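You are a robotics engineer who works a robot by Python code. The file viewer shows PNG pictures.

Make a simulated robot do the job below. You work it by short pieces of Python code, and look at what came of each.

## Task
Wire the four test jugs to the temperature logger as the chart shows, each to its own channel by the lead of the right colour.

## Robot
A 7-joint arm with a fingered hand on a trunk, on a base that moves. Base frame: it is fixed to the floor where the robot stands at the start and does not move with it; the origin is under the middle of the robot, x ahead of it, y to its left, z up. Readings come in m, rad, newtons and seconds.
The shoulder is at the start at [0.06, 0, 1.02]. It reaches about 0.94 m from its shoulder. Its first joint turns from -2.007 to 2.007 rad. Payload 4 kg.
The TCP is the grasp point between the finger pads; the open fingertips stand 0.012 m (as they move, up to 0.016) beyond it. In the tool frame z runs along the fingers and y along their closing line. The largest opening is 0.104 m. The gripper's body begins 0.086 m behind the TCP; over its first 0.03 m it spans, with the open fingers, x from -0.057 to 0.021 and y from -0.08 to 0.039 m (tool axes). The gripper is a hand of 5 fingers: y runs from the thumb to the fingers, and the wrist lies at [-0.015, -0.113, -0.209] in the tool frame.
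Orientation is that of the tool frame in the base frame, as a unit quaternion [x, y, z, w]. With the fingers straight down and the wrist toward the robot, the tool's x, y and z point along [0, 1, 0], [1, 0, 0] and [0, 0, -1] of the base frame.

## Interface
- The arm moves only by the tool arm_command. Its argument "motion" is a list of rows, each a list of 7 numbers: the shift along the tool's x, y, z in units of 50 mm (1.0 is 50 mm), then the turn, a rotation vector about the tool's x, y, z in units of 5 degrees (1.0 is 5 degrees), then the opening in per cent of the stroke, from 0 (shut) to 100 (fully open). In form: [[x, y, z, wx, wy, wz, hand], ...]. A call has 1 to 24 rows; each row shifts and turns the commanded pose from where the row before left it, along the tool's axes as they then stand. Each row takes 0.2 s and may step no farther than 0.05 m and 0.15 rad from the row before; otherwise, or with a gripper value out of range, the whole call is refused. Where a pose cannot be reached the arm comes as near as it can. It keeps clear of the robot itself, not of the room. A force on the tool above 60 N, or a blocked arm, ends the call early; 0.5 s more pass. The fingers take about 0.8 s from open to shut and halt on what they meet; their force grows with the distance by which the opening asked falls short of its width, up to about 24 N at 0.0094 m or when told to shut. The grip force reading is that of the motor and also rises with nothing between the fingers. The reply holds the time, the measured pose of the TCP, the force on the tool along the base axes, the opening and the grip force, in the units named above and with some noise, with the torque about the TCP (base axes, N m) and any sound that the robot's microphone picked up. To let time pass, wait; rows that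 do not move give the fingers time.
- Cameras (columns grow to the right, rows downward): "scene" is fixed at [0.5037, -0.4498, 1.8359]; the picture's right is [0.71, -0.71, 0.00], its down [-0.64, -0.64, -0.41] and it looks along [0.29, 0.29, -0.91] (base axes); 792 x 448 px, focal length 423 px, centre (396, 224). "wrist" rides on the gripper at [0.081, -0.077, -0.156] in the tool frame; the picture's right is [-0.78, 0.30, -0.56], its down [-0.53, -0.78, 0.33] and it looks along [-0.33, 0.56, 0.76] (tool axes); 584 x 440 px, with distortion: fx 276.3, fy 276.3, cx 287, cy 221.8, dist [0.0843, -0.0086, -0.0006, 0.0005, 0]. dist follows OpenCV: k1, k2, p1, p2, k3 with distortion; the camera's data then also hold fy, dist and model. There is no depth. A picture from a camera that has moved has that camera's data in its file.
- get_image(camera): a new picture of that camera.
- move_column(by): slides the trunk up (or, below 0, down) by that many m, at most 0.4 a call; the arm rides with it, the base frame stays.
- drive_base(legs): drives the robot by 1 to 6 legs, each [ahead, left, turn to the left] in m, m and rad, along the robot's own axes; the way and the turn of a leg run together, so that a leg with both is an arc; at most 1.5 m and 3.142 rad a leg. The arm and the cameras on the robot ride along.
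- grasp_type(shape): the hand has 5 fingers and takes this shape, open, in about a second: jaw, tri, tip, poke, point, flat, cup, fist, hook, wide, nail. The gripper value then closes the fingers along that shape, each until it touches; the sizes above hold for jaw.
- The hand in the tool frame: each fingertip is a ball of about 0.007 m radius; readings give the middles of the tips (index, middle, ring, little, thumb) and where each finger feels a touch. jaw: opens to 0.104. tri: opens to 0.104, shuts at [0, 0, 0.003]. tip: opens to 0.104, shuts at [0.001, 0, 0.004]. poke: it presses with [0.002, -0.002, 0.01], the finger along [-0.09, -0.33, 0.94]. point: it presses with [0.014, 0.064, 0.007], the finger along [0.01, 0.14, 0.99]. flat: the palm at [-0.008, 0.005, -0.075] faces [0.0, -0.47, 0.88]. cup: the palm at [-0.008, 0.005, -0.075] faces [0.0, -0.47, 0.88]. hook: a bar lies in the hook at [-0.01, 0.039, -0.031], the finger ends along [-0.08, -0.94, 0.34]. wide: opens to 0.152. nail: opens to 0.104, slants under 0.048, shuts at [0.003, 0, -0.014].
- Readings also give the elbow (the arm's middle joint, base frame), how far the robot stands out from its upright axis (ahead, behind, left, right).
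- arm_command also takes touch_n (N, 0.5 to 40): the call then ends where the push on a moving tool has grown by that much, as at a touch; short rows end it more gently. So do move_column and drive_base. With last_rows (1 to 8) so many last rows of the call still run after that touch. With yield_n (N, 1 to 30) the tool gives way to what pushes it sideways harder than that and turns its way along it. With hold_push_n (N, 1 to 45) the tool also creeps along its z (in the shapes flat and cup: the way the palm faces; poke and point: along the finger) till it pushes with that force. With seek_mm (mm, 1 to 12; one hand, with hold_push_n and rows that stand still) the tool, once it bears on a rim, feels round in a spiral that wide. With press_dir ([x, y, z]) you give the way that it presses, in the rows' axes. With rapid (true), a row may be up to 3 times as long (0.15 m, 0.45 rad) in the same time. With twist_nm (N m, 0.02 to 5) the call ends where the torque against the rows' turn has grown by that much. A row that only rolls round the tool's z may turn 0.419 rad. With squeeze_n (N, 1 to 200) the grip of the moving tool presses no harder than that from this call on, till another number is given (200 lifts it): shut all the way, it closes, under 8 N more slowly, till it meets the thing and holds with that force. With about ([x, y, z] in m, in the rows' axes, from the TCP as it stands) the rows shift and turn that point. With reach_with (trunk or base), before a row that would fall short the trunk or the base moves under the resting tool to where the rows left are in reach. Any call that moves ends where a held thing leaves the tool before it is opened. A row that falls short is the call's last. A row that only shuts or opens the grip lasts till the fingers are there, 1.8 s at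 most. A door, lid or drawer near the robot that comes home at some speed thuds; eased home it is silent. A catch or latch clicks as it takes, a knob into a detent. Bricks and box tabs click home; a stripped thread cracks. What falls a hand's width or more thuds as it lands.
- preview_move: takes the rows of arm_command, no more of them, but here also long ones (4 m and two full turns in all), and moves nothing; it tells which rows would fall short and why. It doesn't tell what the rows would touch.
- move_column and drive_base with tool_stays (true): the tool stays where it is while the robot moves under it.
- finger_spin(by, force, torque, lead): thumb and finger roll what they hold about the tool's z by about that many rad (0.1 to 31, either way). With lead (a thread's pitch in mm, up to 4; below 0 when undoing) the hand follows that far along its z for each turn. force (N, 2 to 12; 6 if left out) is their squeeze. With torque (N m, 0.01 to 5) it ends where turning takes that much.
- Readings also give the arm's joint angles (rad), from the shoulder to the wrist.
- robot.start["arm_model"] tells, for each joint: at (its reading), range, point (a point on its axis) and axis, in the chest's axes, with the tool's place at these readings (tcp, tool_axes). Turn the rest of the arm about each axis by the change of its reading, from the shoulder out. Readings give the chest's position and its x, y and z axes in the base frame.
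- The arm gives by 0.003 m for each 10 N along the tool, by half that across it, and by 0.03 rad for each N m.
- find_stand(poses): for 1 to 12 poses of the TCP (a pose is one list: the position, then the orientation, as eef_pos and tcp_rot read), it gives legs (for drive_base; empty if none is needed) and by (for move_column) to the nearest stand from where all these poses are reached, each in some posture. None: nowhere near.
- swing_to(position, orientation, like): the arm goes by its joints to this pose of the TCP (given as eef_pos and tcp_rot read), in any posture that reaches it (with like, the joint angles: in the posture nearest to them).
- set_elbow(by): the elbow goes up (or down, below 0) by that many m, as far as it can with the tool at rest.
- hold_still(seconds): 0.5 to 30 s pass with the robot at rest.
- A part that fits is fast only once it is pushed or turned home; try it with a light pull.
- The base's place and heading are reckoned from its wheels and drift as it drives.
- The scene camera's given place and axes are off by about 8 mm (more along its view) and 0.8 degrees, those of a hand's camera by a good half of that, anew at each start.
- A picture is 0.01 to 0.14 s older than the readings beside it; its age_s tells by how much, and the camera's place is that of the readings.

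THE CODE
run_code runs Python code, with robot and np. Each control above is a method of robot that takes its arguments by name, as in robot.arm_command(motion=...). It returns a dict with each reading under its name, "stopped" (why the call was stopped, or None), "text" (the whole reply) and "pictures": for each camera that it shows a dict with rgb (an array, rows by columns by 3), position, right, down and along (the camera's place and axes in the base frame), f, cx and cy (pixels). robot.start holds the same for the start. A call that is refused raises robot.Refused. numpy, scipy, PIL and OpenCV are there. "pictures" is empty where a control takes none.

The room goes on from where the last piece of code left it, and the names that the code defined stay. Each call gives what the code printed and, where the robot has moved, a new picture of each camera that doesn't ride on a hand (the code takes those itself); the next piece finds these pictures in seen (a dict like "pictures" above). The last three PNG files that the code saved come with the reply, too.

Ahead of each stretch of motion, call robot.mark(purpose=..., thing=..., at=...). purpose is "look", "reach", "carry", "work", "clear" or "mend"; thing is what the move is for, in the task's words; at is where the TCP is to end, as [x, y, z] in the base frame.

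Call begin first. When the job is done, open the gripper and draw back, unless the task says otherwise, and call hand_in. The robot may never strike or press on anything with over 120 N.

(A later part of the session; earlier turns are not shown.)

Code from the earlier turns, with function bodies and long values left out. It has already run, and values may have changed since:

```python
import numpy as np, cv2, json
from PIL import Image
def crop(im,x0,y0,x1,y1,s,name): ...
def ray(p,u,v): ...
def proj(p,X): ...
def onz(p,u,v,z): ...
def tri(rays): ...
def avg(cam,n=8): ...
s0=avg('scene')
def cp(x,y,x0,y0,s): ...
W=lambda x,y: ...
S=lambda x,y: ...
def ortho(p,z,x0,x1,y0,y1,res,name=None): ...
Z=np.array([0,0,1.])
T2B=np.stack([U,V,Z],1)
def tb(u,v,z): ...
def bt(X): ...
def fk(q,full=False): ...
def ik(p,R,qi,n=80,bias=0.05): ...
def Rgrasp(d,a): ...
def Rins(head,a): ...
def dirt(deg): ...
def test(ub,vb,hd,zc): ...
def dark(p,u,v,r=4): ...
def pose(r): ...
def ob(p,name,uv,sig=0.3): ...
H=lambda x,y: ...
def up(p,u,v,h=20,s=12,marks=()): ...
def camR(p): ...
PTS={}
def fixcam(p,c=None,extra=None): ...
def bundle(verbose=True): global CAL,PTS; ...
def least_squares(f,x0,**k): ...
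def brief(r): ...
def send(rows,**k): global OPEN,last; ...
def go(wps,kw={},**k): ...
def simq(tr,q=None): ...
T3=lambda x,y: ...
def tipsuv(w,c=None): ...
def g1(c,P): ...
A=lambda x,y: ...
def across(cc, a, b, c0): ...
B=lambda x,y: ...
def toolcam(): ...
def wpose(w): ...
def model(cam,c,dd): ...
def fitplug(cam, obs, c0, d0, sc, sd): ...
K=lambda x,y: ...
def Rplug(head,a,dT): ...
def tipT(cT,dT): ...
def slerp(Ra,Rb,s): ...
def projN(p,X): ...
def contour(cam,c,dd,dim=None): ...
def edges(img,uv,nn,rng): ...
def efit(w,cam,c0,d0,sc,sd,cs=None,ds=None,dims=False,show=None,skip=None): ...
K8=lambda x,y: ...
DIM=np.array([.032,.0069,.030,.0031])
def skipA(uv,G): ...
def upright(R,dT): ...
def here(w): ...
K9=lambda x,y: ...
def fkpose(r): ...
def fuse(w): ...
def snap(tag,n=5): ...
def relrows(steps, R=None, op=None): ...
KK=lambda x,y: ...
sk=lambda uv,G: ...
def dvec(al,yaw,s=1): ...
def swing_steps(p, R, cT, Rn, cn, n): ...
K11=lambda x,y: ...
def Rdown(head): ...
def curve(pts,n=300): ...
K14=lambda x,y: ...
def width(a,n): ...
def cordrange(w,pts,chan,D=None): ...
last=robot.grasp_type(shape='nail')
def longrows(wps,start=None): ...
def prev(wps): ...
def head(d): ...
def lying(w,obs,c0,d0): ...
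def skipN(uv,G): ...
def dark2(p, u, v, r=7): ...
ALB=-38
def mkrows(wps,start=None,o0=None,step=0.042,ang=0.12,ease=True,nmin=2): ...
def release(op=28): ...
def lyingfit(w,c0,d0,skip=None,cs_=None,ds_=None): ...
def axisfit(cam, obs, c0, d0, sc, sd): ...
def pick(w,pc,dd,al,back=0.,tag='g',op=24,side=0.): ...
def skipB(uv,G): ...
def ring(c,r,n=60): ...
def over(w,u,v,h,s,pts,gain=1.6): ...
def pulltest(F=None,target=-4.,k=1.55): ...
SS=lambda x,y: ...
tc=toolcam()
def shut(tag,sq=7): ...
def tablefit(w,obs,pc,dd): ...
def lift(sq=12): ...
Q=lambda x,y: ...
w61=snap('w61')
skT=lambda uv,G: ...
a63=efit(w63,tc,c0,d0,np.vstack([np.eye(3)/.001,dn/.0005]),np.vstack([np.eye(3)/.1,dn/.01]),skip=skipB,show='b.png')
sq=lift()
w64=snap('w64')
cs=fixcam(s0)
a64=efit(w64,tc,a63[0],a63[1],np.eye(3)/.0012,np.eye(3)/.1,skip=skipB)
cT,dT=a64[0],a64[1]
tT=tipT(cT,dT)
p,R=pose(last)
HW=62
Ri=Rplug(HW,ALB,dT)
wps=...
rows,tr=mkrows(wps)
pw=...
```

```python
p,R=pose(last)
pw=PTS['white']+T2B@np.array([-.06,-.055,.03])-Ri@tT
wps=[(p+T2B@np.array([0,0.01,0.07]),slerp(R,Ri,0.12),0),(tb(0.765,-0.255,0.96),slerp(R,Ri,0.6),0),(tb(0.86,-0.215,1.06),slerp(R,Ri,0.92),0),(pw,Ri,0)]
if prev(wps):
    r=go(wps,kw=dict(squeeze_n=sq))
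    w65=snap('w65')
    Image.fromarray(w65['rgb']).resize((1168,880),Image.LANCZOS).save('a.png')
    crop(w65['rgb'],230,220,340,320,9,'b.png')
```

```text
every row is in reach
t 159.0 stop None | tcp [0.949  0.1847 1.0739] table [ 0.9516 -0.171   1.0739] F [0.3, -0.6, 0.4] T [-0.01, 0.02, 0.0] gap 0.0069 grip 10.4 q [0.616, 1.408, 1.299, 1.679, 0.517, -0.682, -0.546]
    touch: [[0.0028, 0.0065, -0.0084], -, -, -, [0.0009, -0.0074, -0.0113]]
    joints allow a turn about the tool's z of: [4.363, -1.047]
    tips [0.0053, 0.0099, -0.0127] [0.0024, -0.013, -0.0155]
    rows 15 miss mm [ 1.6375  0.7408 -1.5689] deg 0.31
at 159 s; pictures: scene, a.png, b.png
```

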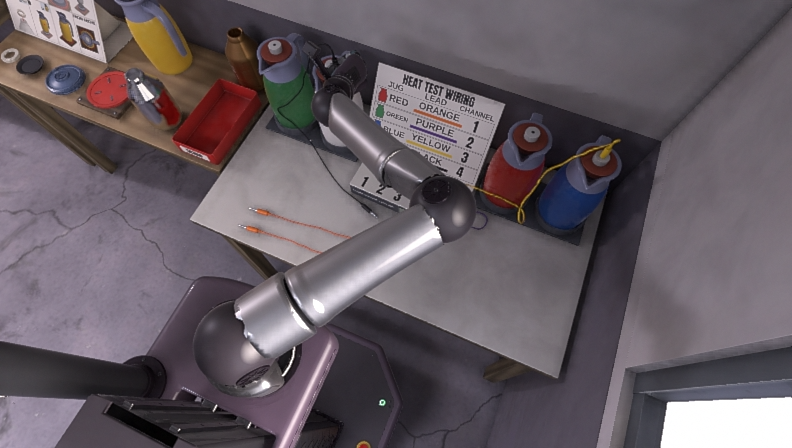

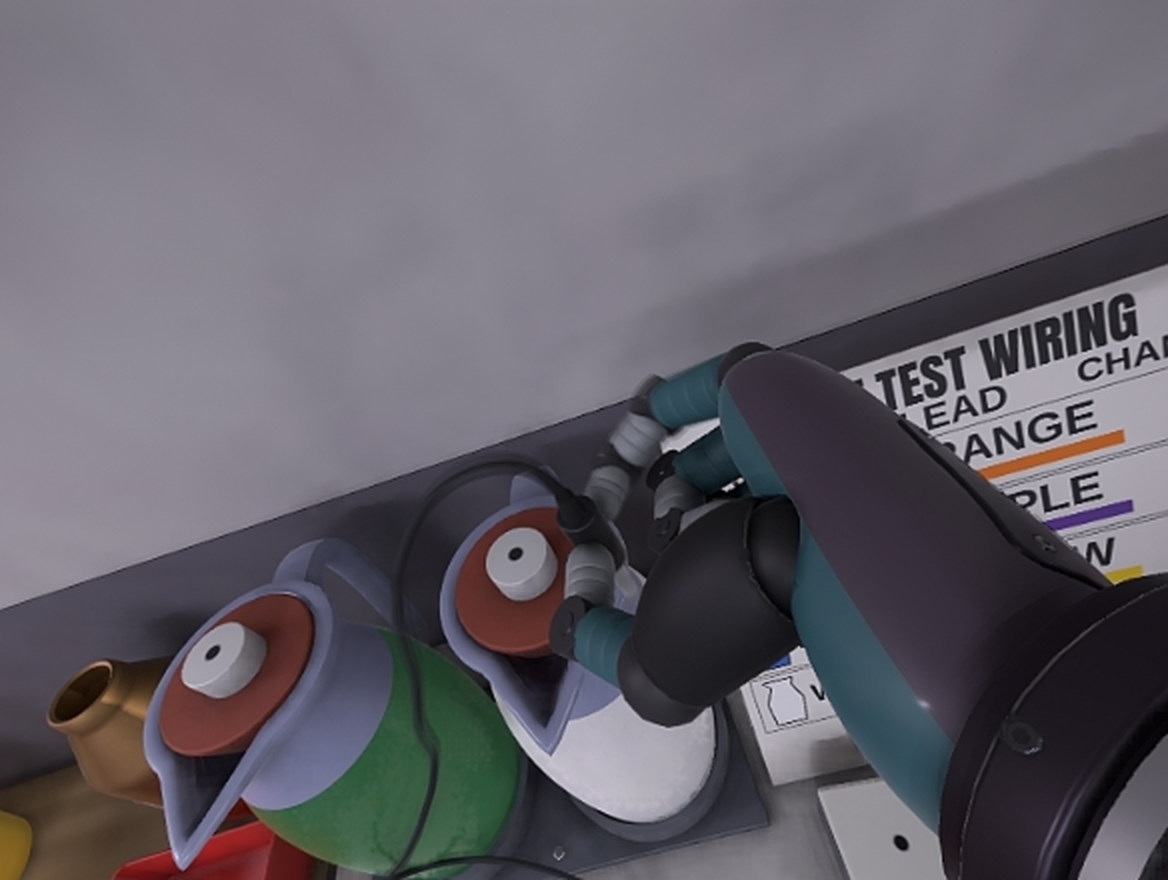

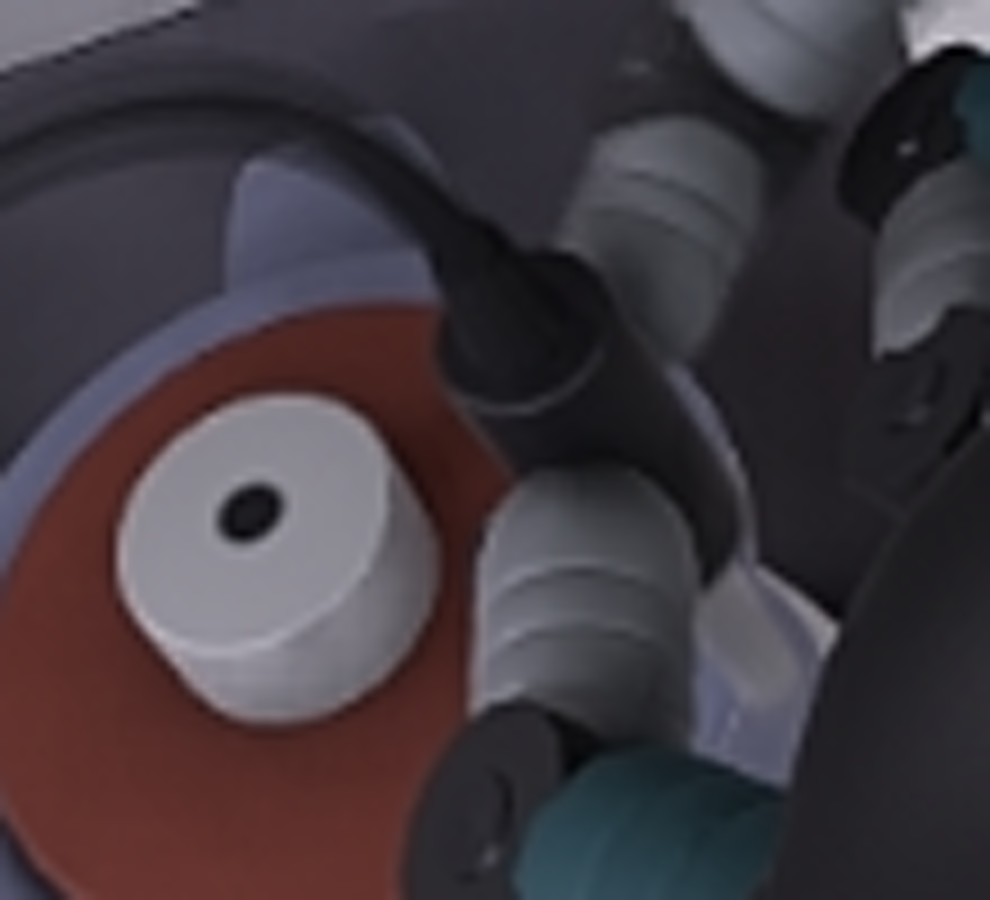

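```python
wc=fixcam(w65)
for n_,(u_,v_) in dict(white=(257.3,276.6),green=(106,326),h1=(450.5,421)).items():
    d_=dark2(w65,u_,v_,r=6); print(n_,d_,proj(wc,PTS[n_]), bt(onz(wc,d_[0],d_[1],PTS[n_][2])).round(4),bt(PTS[n_]).round(4))
    ob(w65,n_,d_)
bundle(False); tc=toolcam()
print({k:bt(PTS[k]).round(4) for k in ('white','green','h1','h4','red')})
c0,d0=axisfit(tc,{-0.016:cp(520,335,230,220,9),0.045:cp(768,678,230,220,9)},cT,dT,np.eye(3)/.001,np.eye(3)/.15)
print(c0,d0)
a65=efit(w65,tc,cT,dT,np.eye(3)/.001,np.eye(3)/.15,cs=c0,ds=d0,skip=skipB)
def showfit(w,a,name='a.png',h=35,s=13,gain=2.0):
    uv,*rest=contour(tc,a[0],a[1],DIM)
    cen=proj(tc,a[0]+a[1]*0.012)
    e=dict(w); e['rgb']=np.clip(255*(w['rgb']/255.)**(1/gain),0,255).astype(np.uint8)
    im=up(e,cen[0],cen[1],h,s); x0=int(cen[0])-h; y0=int(cen[1])-h
    for q in uv: cv2.circle(im,(int((q[0]-x0+.5)*s),int((q[1]-y0+.5)*s)),2,(0,255,0),-1)
    Image.fromarray(im).save(name)
showfit(w65,a65)
```

```text
white (np.float64(257.3525251946862), np.float64(276.559522446175)) [256.6743 277.3143] [ 1.0059 -0.1233  1.0079] [ 1.0053 -0.1225  1.0079]
green (np.float64(105.92901196873473), np.float64(325.8721604787494)) [105.7672 327.0389] [1.0058 0.0477 1.0079] [1.0044 0.0473 1.0079]
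h1 (np.float64(450.10607798165137), np.float64(421.00602064220186)) [450.5106 421.2436] [ 0.8952 -0.276   0.7561] [ 0.8949 -0.2763  0.7561]
{'white': array([ 1.0055, -0.1235,  1.0081]), 'green': array([1.0053, 0.047 , 1.0081]), 'h1': array([ 0.895 , -0.2764,  0.7561]), 'h4': array([ 0.8883, -0.4411,  0.756 ]), 'red': array([ 1.0064, -0.664 ,  1.0081])}
  res px [ 0.1 -0.1  0.  -0. ]
[ 0.0027 -0.0013 -0.0107] [-0.8335  0.0557  0.5497]
  c [ 0.0033 -0.0011 -0.0105] d [-0.8421  0.0482  0.5372] alpha 32.5 yaw 2.8 sd [0.0004 0.0003 0.0006 0.0086 0.0026 0.0058] dim  {np.str_('bodyb'): -0.08, np.str_('bodyt'): -0.1, np.str_('front'): 0.26, np.str_('pinb'): -0.09, np.str_('pint'): -0.05, np.str_('rear'): 0.01, np.str_('tip'): 0.01}
at 159 s; pictures: a.png
```

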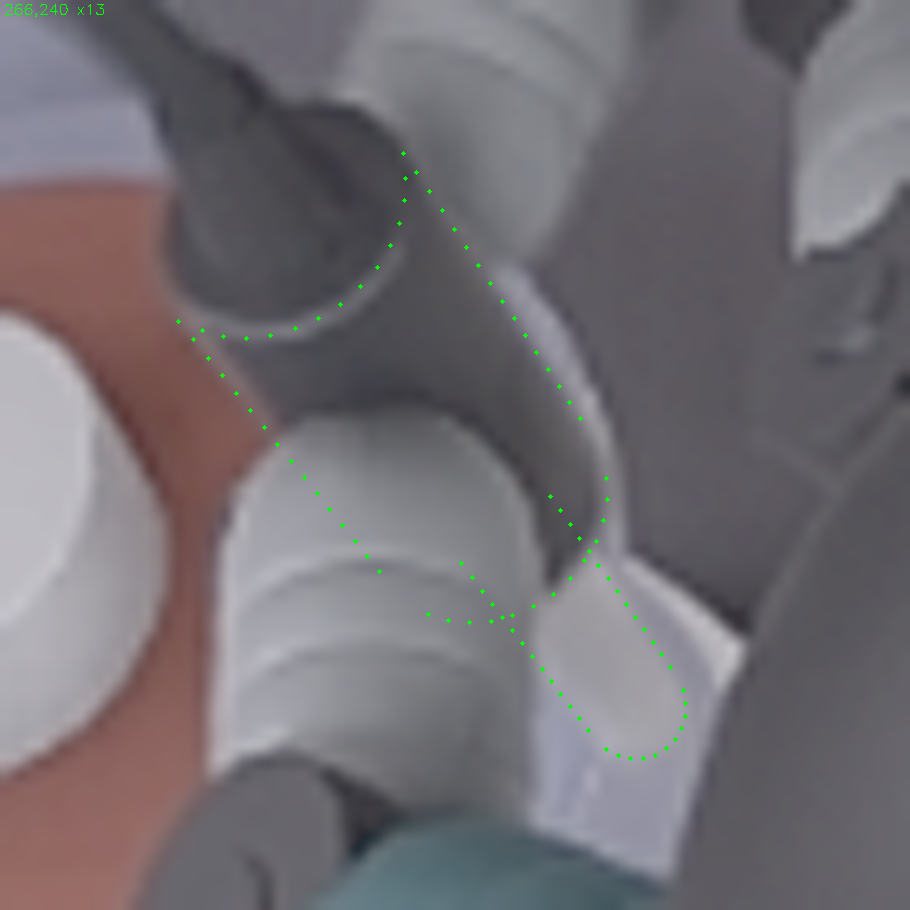

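```python
cT,dT=a65[0],a65[1]; tT=tipT(cT,dT)
p,R=wpose(w65)
Rn=upright(R,dT); print(T2B.T@Rn@dT)
hw=tb(1.0057,-0.1234,1.008)
t0=p+R@tT; t1=hw+Z*0.013
wps=[(t0*.35+t1*.65+Z*.004-slerp(R,Rn,.65)@tT,slerp(R,Rn,.65),0),(t1-Rn@tT,Rn,0)]
if prev(wps):
    rows,tr=mkrows(wps,start=(p,R),step=0.025)
    r=send(rows+[[0,0,0,0,0,0,0]])
    w66=snap('w66')
    a66=efit(w66,tc,cT,dT,np.eye(3)/.001,np.eye(3)/.15,skip=skipB)
    p,R=wpose(w66); print('tip',bt(p+R@tipT(a66[0],a66[1])),'dir',T2B.T@R@a66[1])
    showfit(w66,a66)
    Image.fromarray(over(w66,310,305,40,11,ring(hw,0.0167),gain=1.3)).save('b.png')
```

```text
[-0. -0. -1.]
every row is in reach
t 161.0 stop None | tcp [0.9848 0.2562 1.0583] table [ 1.0108 -0.1173  1.0583] F [-0.1, -0.4, -0.8] T [-0.02, 0.02, -0.01] gap 0.0074 grip 10.3 q [0.414, 1.468, 1.279, 1.374, 0.642, -0.565, -0.597]
    touch: [[0.0032, 0.0067, -0.0095], -, -, -, [0.0016, -0.008, -0.0118]]
    joints allow a turn about the tool's z of: [1.92, -0.873]
    tips [0.0059, 0.01, -0.013] [0.0024, -0.013, -0.0155]
  c [ 0.0027 -0.0014 -0.0108] d [-0.8593 -0.013   0.5114] alpha 30.8 yaw -0.7 sd [0.0004 0.0004 0.0007 0.009  0.0035 0.0064] dim  {np.str_('bodyb'): -0.09, np.str_('bodyt'): -0.26, np.str_('front'): 0.03, np.str_('pinb'): -0.32, np.str_('pint'): -0.07, np.str_('rear'): 0.01, np.str_('tip'): -0.05}
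tip [ 1.0032 -0.1237  1.0204] dir [-0.0694 -0.0036 -0.9976]
at 161 s; pictures: scene, a.png, b.png
```

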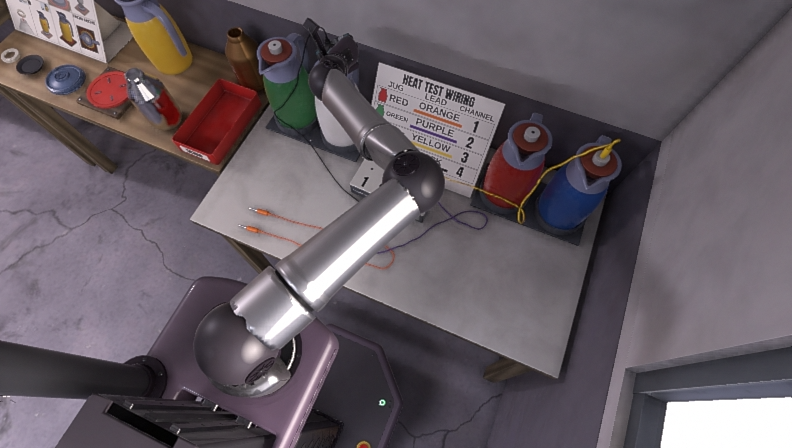

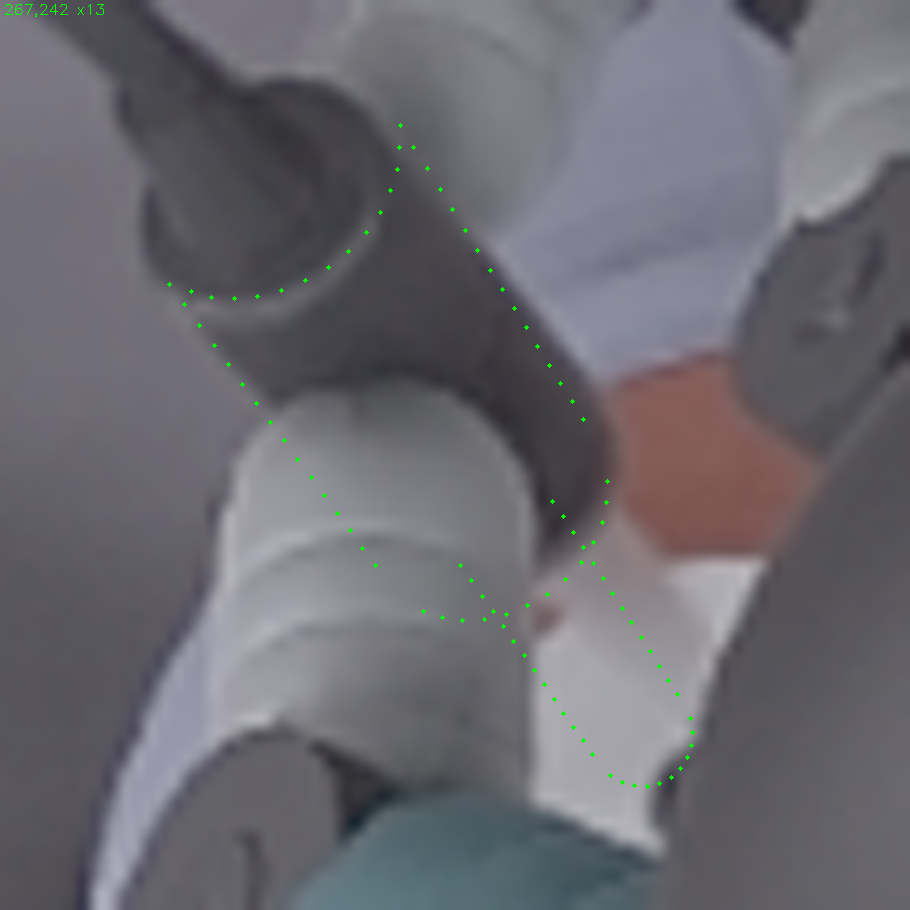

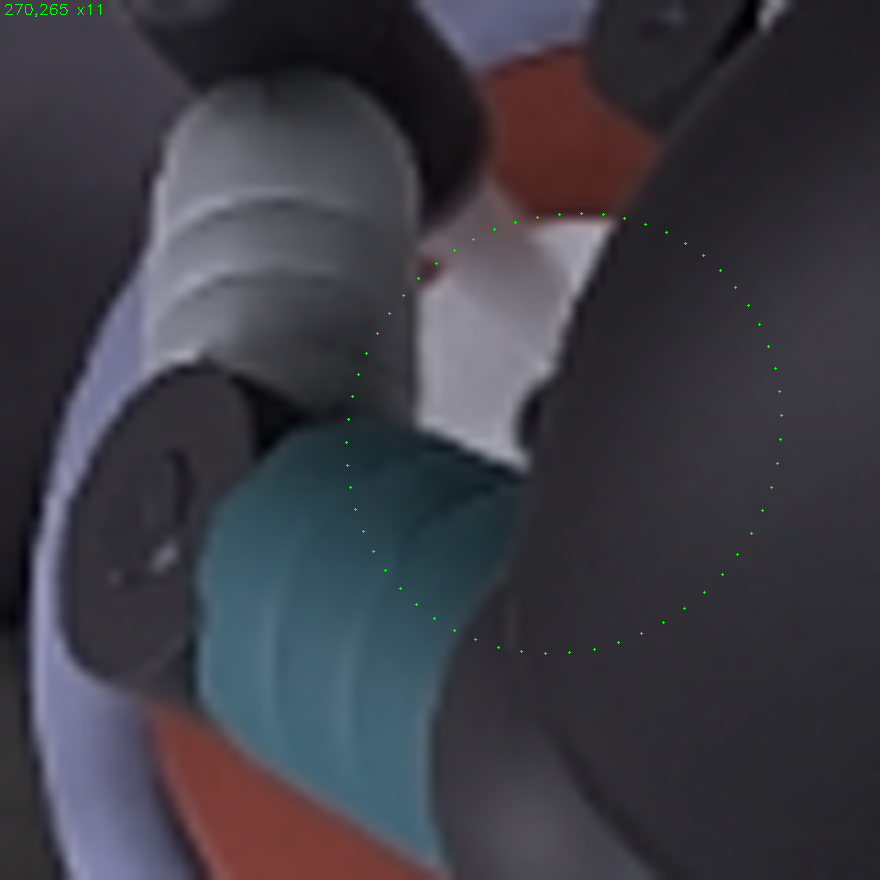

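```python
c0,d0=axisfit(tc,{-0.016:cp(272,197,267,242,13),0.044:cp(665,632,267,242,13)},cT,dT,np.eye(3)/.0007,np.eye(3)/.15)
print(c0,d0)
a66=efit(w66,tc,cT,dT,np.eye(3)/.001,np.eye(3)/.15,cs=c0,ds=d0,skip=skipB)
p,R=wpose(w66)
for c_,d_ in ((c0,d0),(a66[0],a66[1])): print('tip',bt(p+R@tipT(c_,d_)),'dir',T2B.T@R@d_)
showfit(w66,a66)
showfit(w66,(c0,d0),'b.png')
```

```text
res px [-0.3  0.1 -0.1  0.1]
[ 0.0027 -0.0005 -0.0111] [-0.8455  0.1182  0.5207]
  c [ 0.0019 -0.0004 -0.01  ] d [-0.8679  0.0848  0.4895] alpha 29.4 yaw 4.9 sd [0.0004 0.0004 0.0006 0.009  0.0032 0.006 ] dim  {np.str_('bodyb'): 0.24, np.str_('bodyt'): 0.06, np.str_('front'): 0.04, np.str_('pinb'): -0.23, np.str_('pint'): -0.13, np.str_('rear'): 0.02, np.str_('tip'): -0.32}
tip [ 1.0095 -0.1266  1.0206] dir [ 0.0539 -0.0514 -0.9972]
tip [ 1.0076 -0.127   1.0193] dir [ 0.0064 -0.0697 -0.9975]
at 161 s; pictures: a.png, b.png
```

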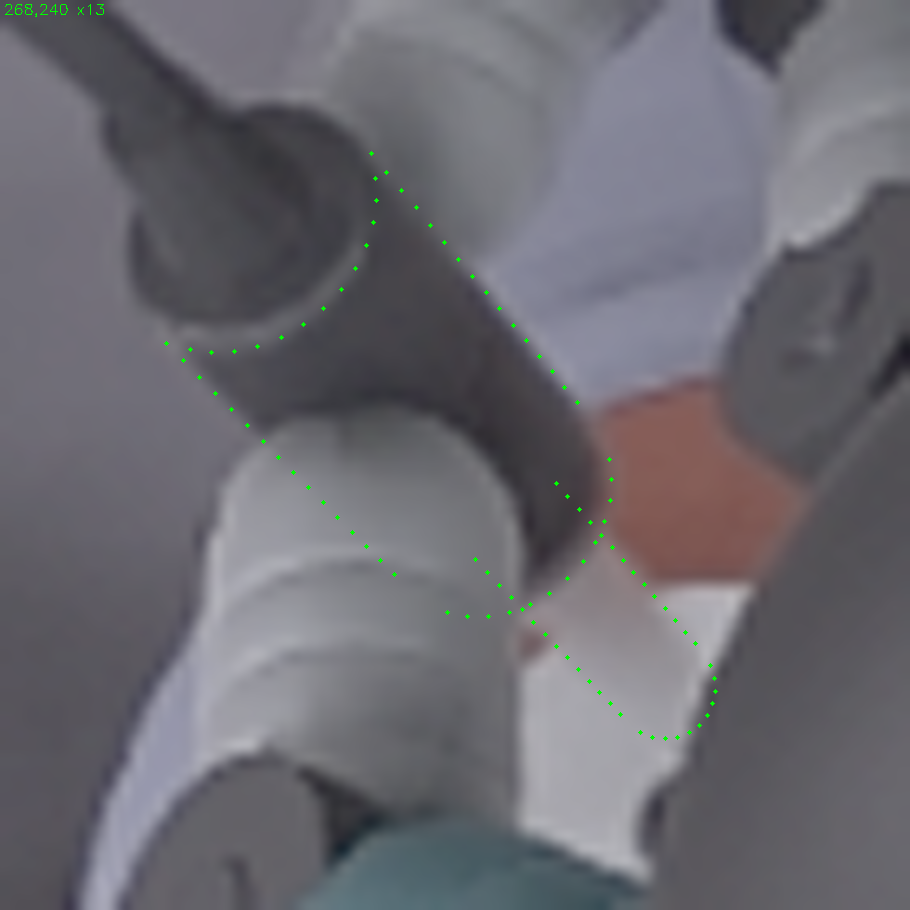

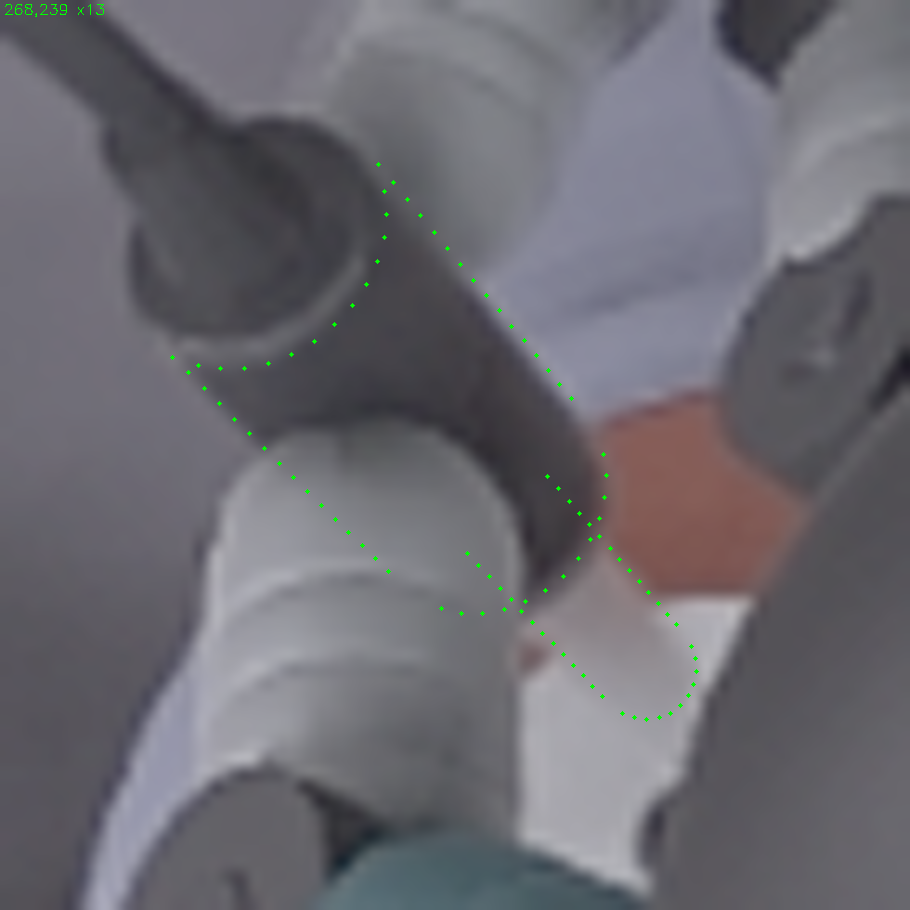

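```python
w67=snap('w67',10)
g=w67['rgb'].astype(float)
sub=g[272:312,298:338]
lo,hi=np.percentile(sub[15:32,10:22],[2,99.5])
print(lo,hi)
e=np.clip((sub-lo+10)/(hi-lo+12),0,1)*255
im=cv2.resize(e.astype(np.uint8),None,fx=22,fy=22,interpolation=cv2.INTER_CUBIC)
Image.fromarray(im).save('a.png')
im2=im.copy()
for (c_,d_),col in (((c0,d0),(0,255,0)),((a66[0],a66[1]),(255,0,0))):
    uv,*rest=contour(tc,c_,d_,DIM)
    for q in uv: cv2.circle(im2,(int((q[0]-298+.5)*22),int((q[1]-272+.5)*22)),3,col,-1)
for q in projN(fixcam(w67),ring(hw,0.0035,24)): cv2.circle(im2,(int((q[0]-298+.5)*22),int((q[1]-272+.5)*22)),3,(0,100,255),-1)
Image.fromarray(im2).save('b.png')
```

```text
34.0 129.0
at 161 s; pictures: a.png, b.png
```

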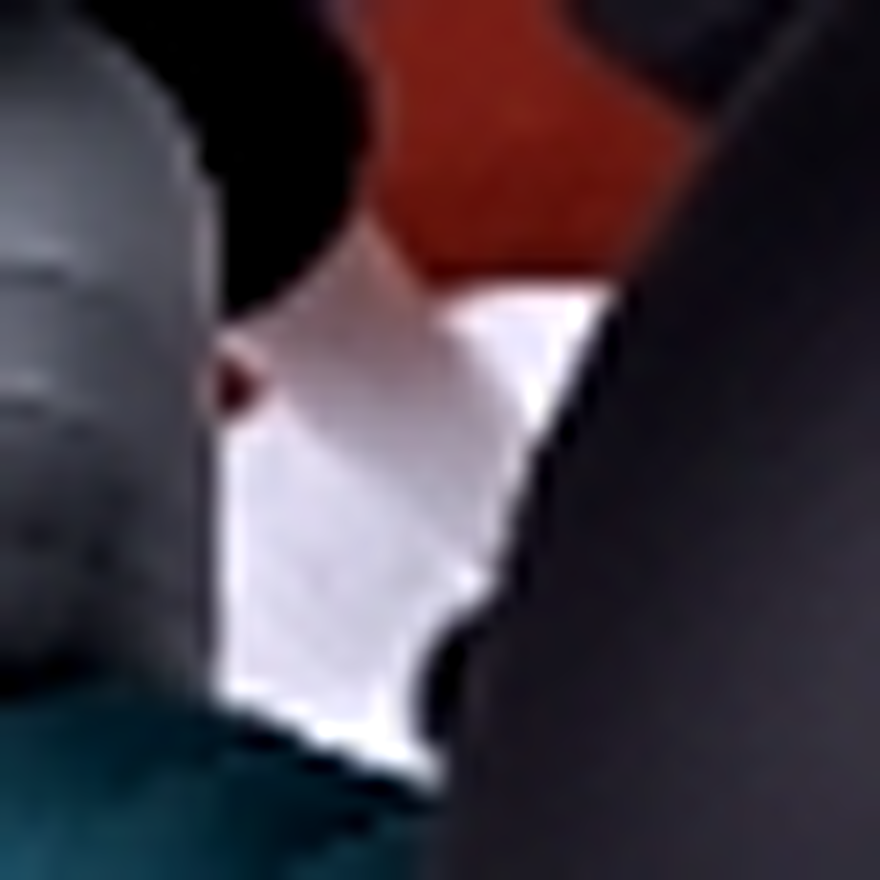

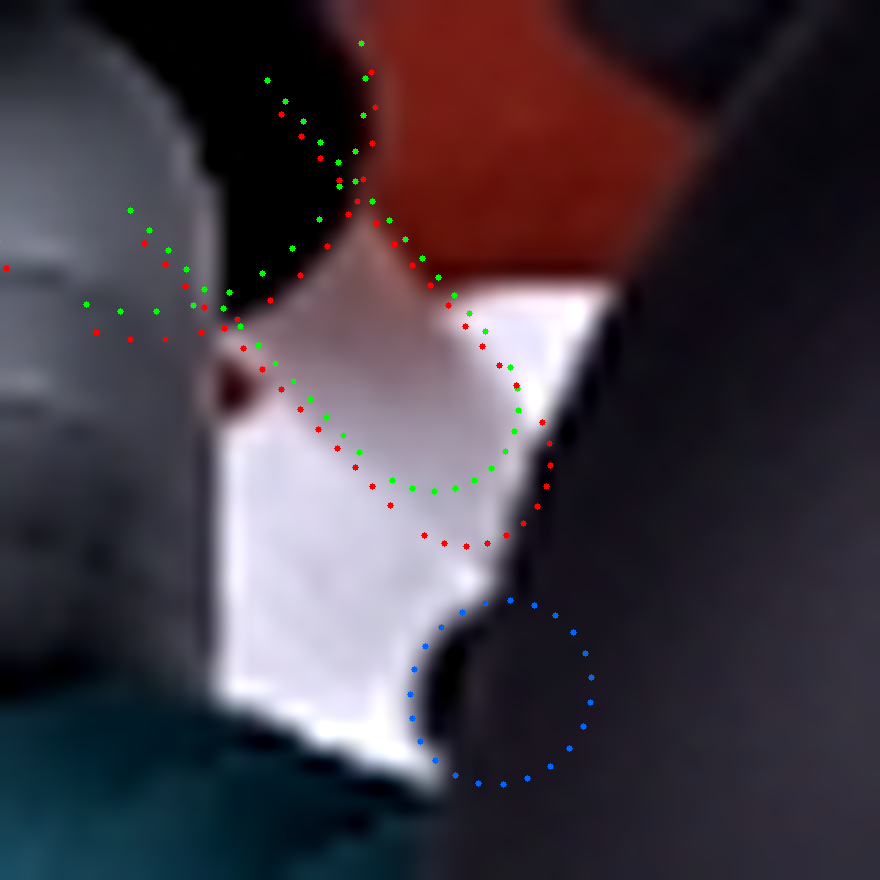

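```python
cT,dT=a66[0],a66[1]; tT=tipT(cT,dT)
p,R=wpose(w67)
Rn=upright(R,dT)
st=swing_steps(p,R,tT,Rn,hw+Z*0.005,3)+[([0,0,-.003],)]*6
robot.mark(purpose='work',thing='black plug into the white jug',at=list(map(float,hw-Z*0.03-Rn@tT)))
r=send(relrows(st,R),touch_n=3)
w68=snap('w68')
p2,R2=wpose(w68)
print('tip',bt(p2+R2@tT))
showfit(w68,a66)
Image.fromarray(over(w68,310,295,40,11,ring(hw,0.0167),gain=1.3)).save('b.png')
```

```text
t 163.2 stop stopped in row 8: the force on the tool changed by as much as was asked; the commanded pose now lies on the row's line, as far along as the tool got | tcp [0.9822 0.2563 1.0447] table [ 1.0084 -0.1162  1.0447] F [0.3, 0.6, 1.8] T [-0.03, 0.01, 0.0] gap 0.0073 grip 14.2 q [0.435, 1.536, 1.306, 1.374, 0.557, -0.534, -0.531]
    touch: [[0.001, 0.0048, -0.0103], -, -, -, [0.003, -0.0087, -0.0119]]
    joints allow a turn about the tool's z of: [1.92, -0.698]
    stopped in row 8: the force on the tool changed by as much as was asked; the commanded pose now lies on the row's line, as far along as the tool got
    tips [0.0028, 0.0106, -0.0133] [0.0032, -0.0136, -0.0149]
tip [ 1.0051 -0.1232  1.0064]
at 163 s; pictures: scene, a.png, b.png
```

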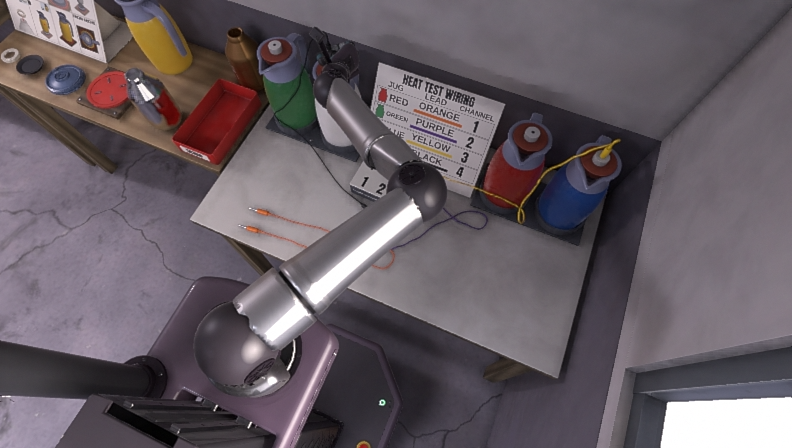

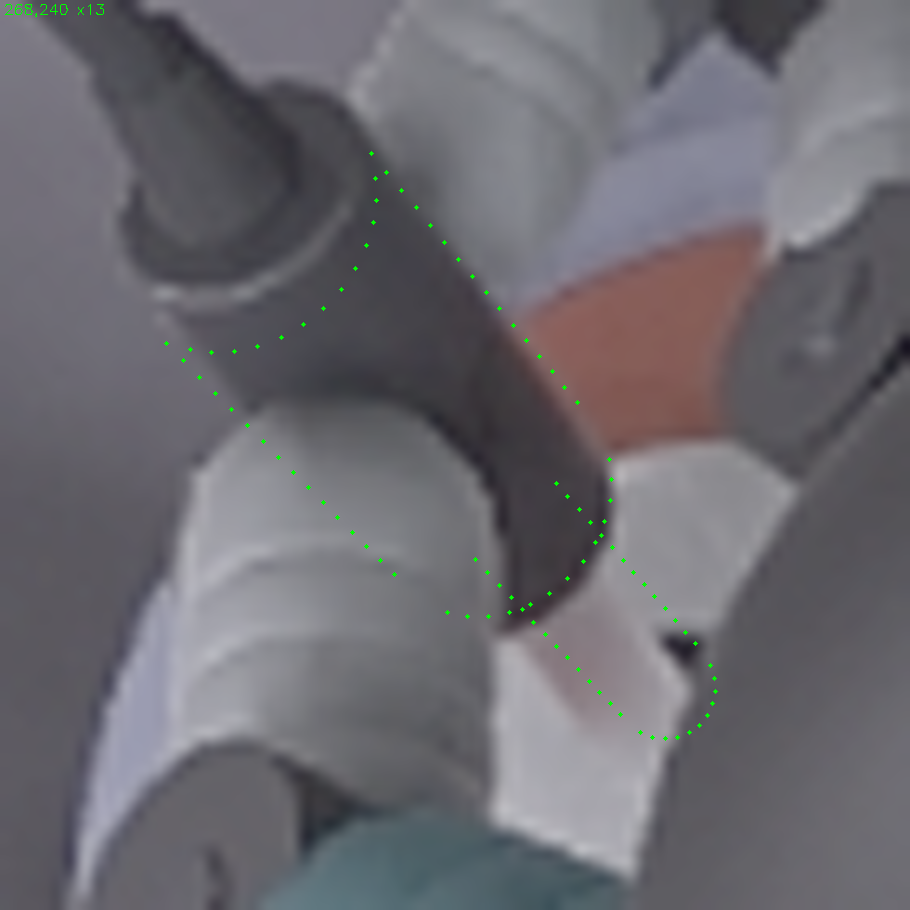

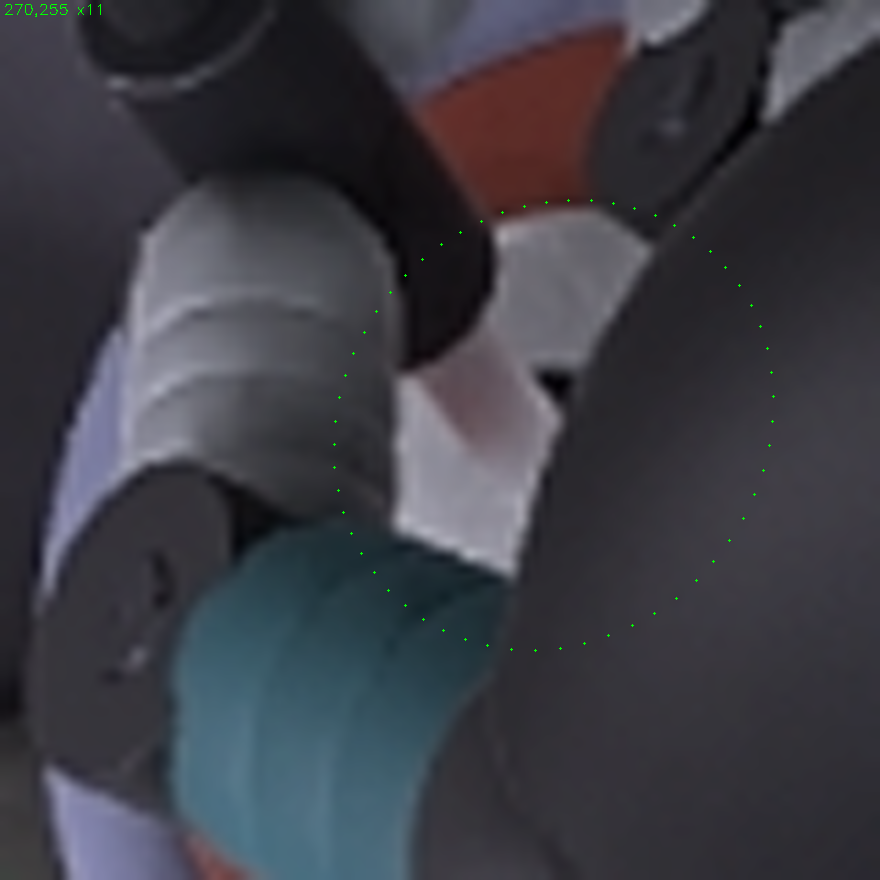

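```python
w69=snap('w69',10)
c0,d0=axisfit(tc,{-0.016:cp(238,190,268,240,13),0.016:cp(530,530,268,240,13),0.035:cp(625,695,268,240,13)},cT,dT,np.eye(3)/.001,np.eye(3)/.15)
print(c0,d0)
a69=efit(w69,tc,cT,dT,np.eye(3)/.0015,np.eye(3)/.15,cs=c0,ds=d0,skip=lambda uv,G:skipB(uv,G)|np.array([g=='tip' for g in G]))
p,R=wpose(w69)
for c_,d_ in ((c0,d0),(a69[0],a69[1])): print('tip',bt(p+R@tipT(c_,d_)),'dir',T2B.T@R@d_)
showfit(w69,a69)
def stretch(w,x0,y0,n,s,lo,hi,fits=(),rings=(),name='b.png'):
    e=np.clip((w['rgb'][y0:y0+n,x0:x0+n].astype(float)-lo)/(hi-lo),0,1)*255
    im=cv2.resize(e.astype(np.uint8),None,fx=s,fy=s,interpolation=cv2.INTER_CUBIC)
    for (c_,d_),col in zip(fits,((0,255,0),(255,0,0))):
        uv,*rest=contour(tc,c_,d_,DIM)
        for q in uv: cv2.circle(im,(int((q[0]-x0+.5)*s),int((q[1]-y0+.5)*s)),2,col,-1)
    for rg in rings:
        for q in projN(fixcam(w),rg): cv2.circle(im,(int((q[0]-x0+.5)*s),int((q[1]-y0+.5)*s)),2,(0,100,255),-1)
    Image.fromarray(im).save(name)
stretch(w69,298,270,40,22,50,135,fits=[(a69[0],a69[1])],rings=[ring(hw,0.0035,24),ring(hw,0.0167)])
```

```text
res px [ 0.6  0.2 -1.8 -0.3  1.1  0.1]
[ 0.0018 -0.0003 -0.0102] [-0.8995 -0.0243  0.4363]
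  c [ 0.0006  0.001  -0.0076] d [-0.898  -0.0363  0.4385] alpha 26.0 yaw -2.1 sd [0.0005 0.0004 0.0008 0.0095 0.0046 0.0062] dim  {np.str_('bodyb'): 0.18, np.str_('bodyt'): 0.11, np.str_('front'): -0.01, np.str_('pinb'): -0.09, np.str_('pint'): -0.16, np.str_('rear'): -0.01}
tip [ 0.9993 -0.1237  1.0067] dir [-0.1244  0.0008 -0.9922]
tip [ 1.0007 -0.1223  1.0043] dir [-0.1338  0.0088 -0.991 ]
at 163 s; pictures: a.png, b.png
```

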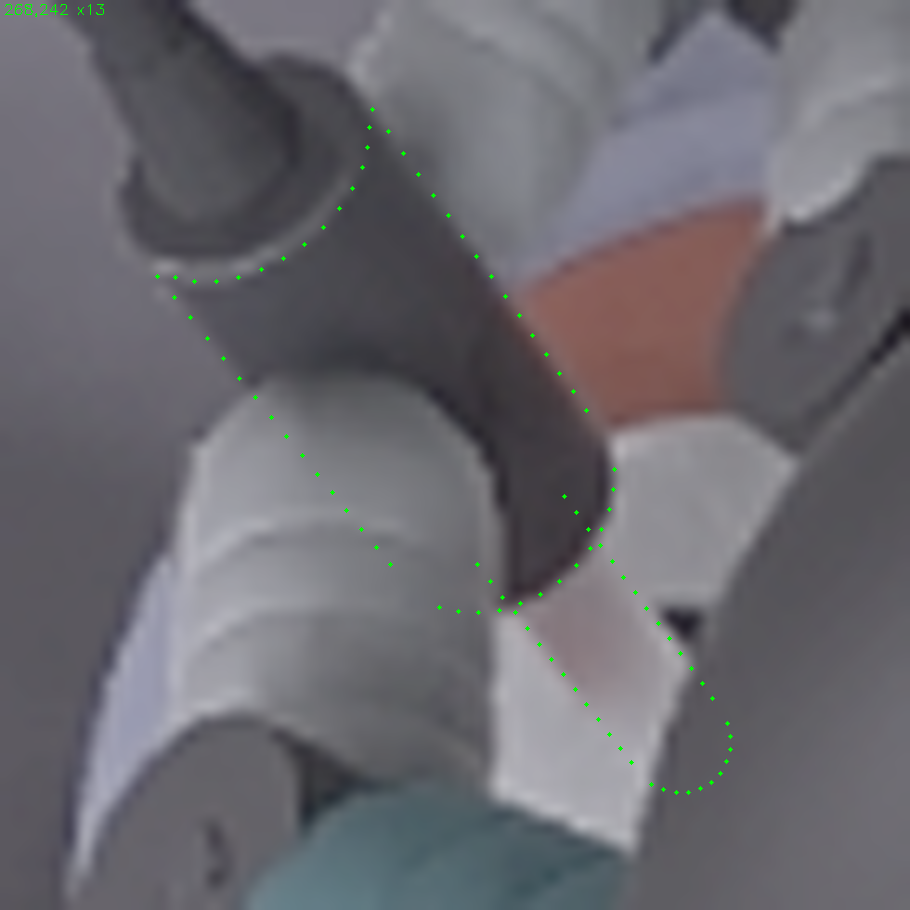

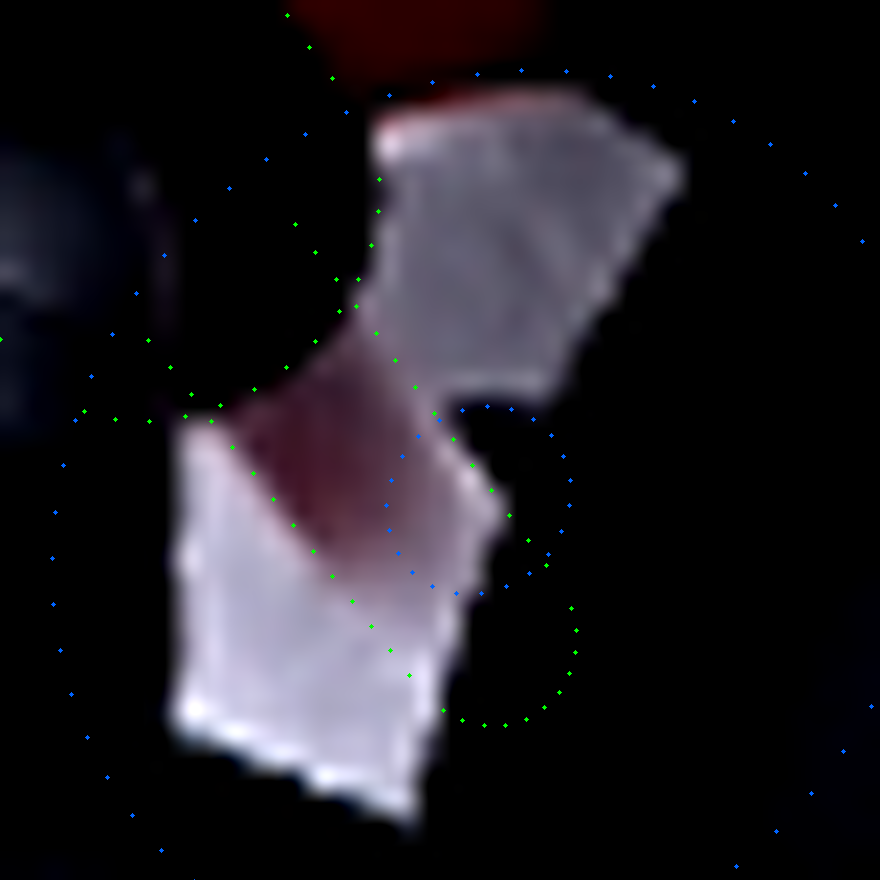

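```python
robot.mark(purpose='mend',thing='black plug into the white jug',at=list(map(float,p+Z*0.004)))
r=send(relrows([([0,0,.004],),([0,0,0],)]))
w70=snap('w70',8)
nt=lambda uv,G:skipB(uv,G)|np.array([g=='tip' for g in G])
a70=efit(w70,tc,np.array([0.002,-0.0004,-0.010]),a69[1],np.eye(3)/.001,np.eye(3)/.15,cs=a69[0],ds=a69[1],skip=nt)
p,R=wpose(w70)
print('tip',bt(p+R@tipT(a70[0],a70[1])),'dir',T2B.T@R@a70[1])
showfit(w70,a70)
stretch(w70,298,270,40,22,40,135,fits=[(a70[0],a70[1])],rings=[ring(hw,0.0035,24),ring(hw,0.0167)])
```

```text
t 163.8 stop None | tcp [0.9829 0.2564 1.0487] table [ 1.0091 -0.1164  1.0487] F [0.4, -0.2, -0.3] T [-0.02, 0.0, 0.0] gap 0.0076 grip 10.1 q [0.433, 1.525, 1.304, 1.377, 0.569, -0.534, -0.534]
    touch: [[0.0026, 0.0058, -0.0109], -, -, -, [0.0033, -0.008, -0.0117]]
    joints allow a turn about the tool's z of: [1.92, -0.698]
    tips [0.0038, 0.01, -0.013] [0.0026, -0.0125, -0.015]
  c [ 0.0017  0.0002 -0.0091] d [-0.9137 -0.0332  0.405 ] alpha 23.9 yaw -1.9 sd [0.0004 0.0004 0.0006 0.0094 0.0043 0.0061] dim  {np.str_('bodyb'): 0.21, np.str_('bodyt'): 0.13, np.str_('front'): 0.09, np.str_('pinb'): 0.1, np.str_('pint'): -0.04, np.str_('rear'): 0.1}
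tip [ 0.9995 -0.1235  1.0099] dir [-0.1479 -0.0258 -0.9887]
at 164 s; pictures: scene, a.png, b.png
```

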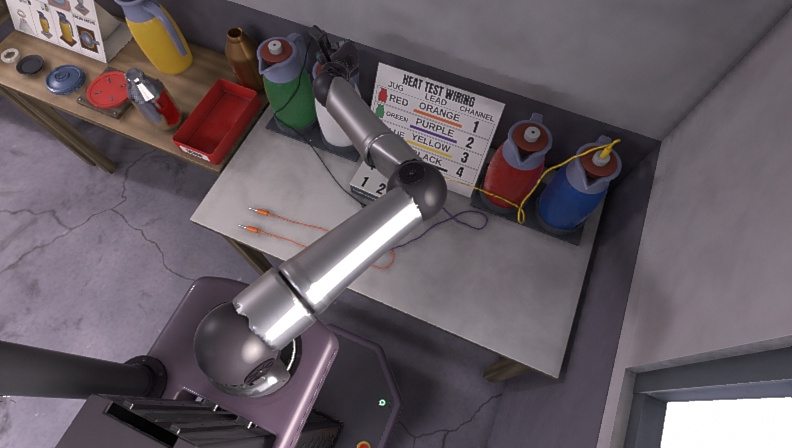

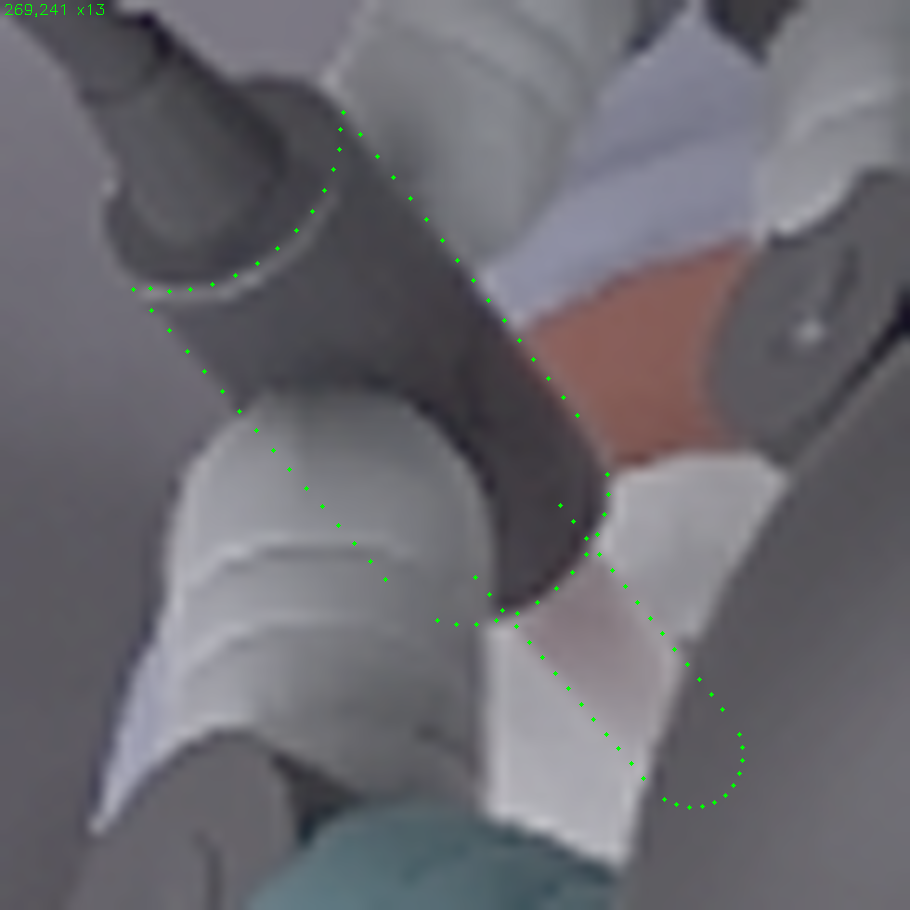

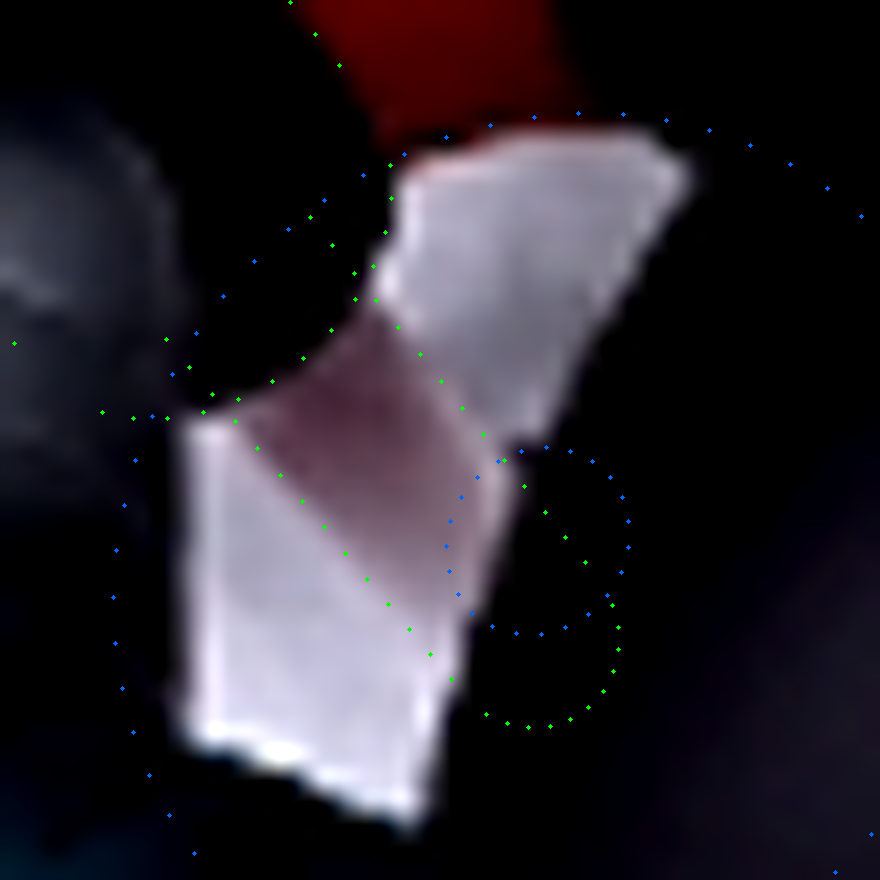

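```python
cT,dT=a70[0],a70[1]; tT=tipT(cT,dT)
e=T2B@np.array([0.0066,0.0008,0])
robot.mark(purpose='work',thing='black plug into the white jug',at=list(map(float,hw+Z*0.016-R@cT)))
st=[(e*.55+Z*.0005,),(e*.45,)]+[([0,0,-.002],)]*6
r=send(relrows(st,R),touch_n=2.5)
w71=snap('w71',8)
a71=efit(w71,tc,np.array([0.002,-0.0004,-0.010]),dT,np.eye(3)/.001,np.eye(3)/.15,cs=cT,ds=dT,skip=nt)
p,R=wpose(w71)
print('tip',bt(p+R@tipT(a71[0],a71[1])),'dir',T2B.T@R@a71[1],'centre',bt(p+R@a71[0]))
showfit(w71,a71)
stretch(w71,298,270,40,22,40,135,fits=[(a71[0],a71[1])],rings=[ring(hw,0.0035,24),ring(hw,0.0167)])
```

```text
t 165.7 stop None | tcp [0.9892 0.2591 1.0379] table [ 1.016  -0.1162  1.0379] F [-0.1, -0.4, -0.2] T [-0.01, 0.03, 0.0] gap 0.0077 grip 9.8 q [0.419, 1.546, 1.295, 1.34, 0.552, -0.515, -0.529]
    touch: [[0.0033, 0.0048, -0.0122], -, -, -, [0.0037, -0.0075, -0.0124]]
    joints allow a turn about the tool's z of: [1.92, -0.698]
    tips [0.0047, 0.0103, -0.0142] [0.0026, -0.0125, -0.015]
  c [ 0.0017  0.0002 -0.0093] d [-0.9203 -0.0368  0.3896] alpha 22.9 yaw -2.1 sd [0.0004 0.0004 0.0006 0.0094 0.0042 0.006 ] dim  {np.str_('bodyb'): 0.2, np.str_('bodyt'): 0.11, np.str_('front'): 0.01, np.str_('pinb'): -0.01, np.str_('pint'): -0.09, np.str_('rear'): 0.02}
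tip [ 1.0055 -0.1244  0.9992] dir [-0.1592 -0.038  -0.9865] centre [ 1.0128 -0.1227  1.0445]
at 166 s; pictures: scene, a.png, b.png
```

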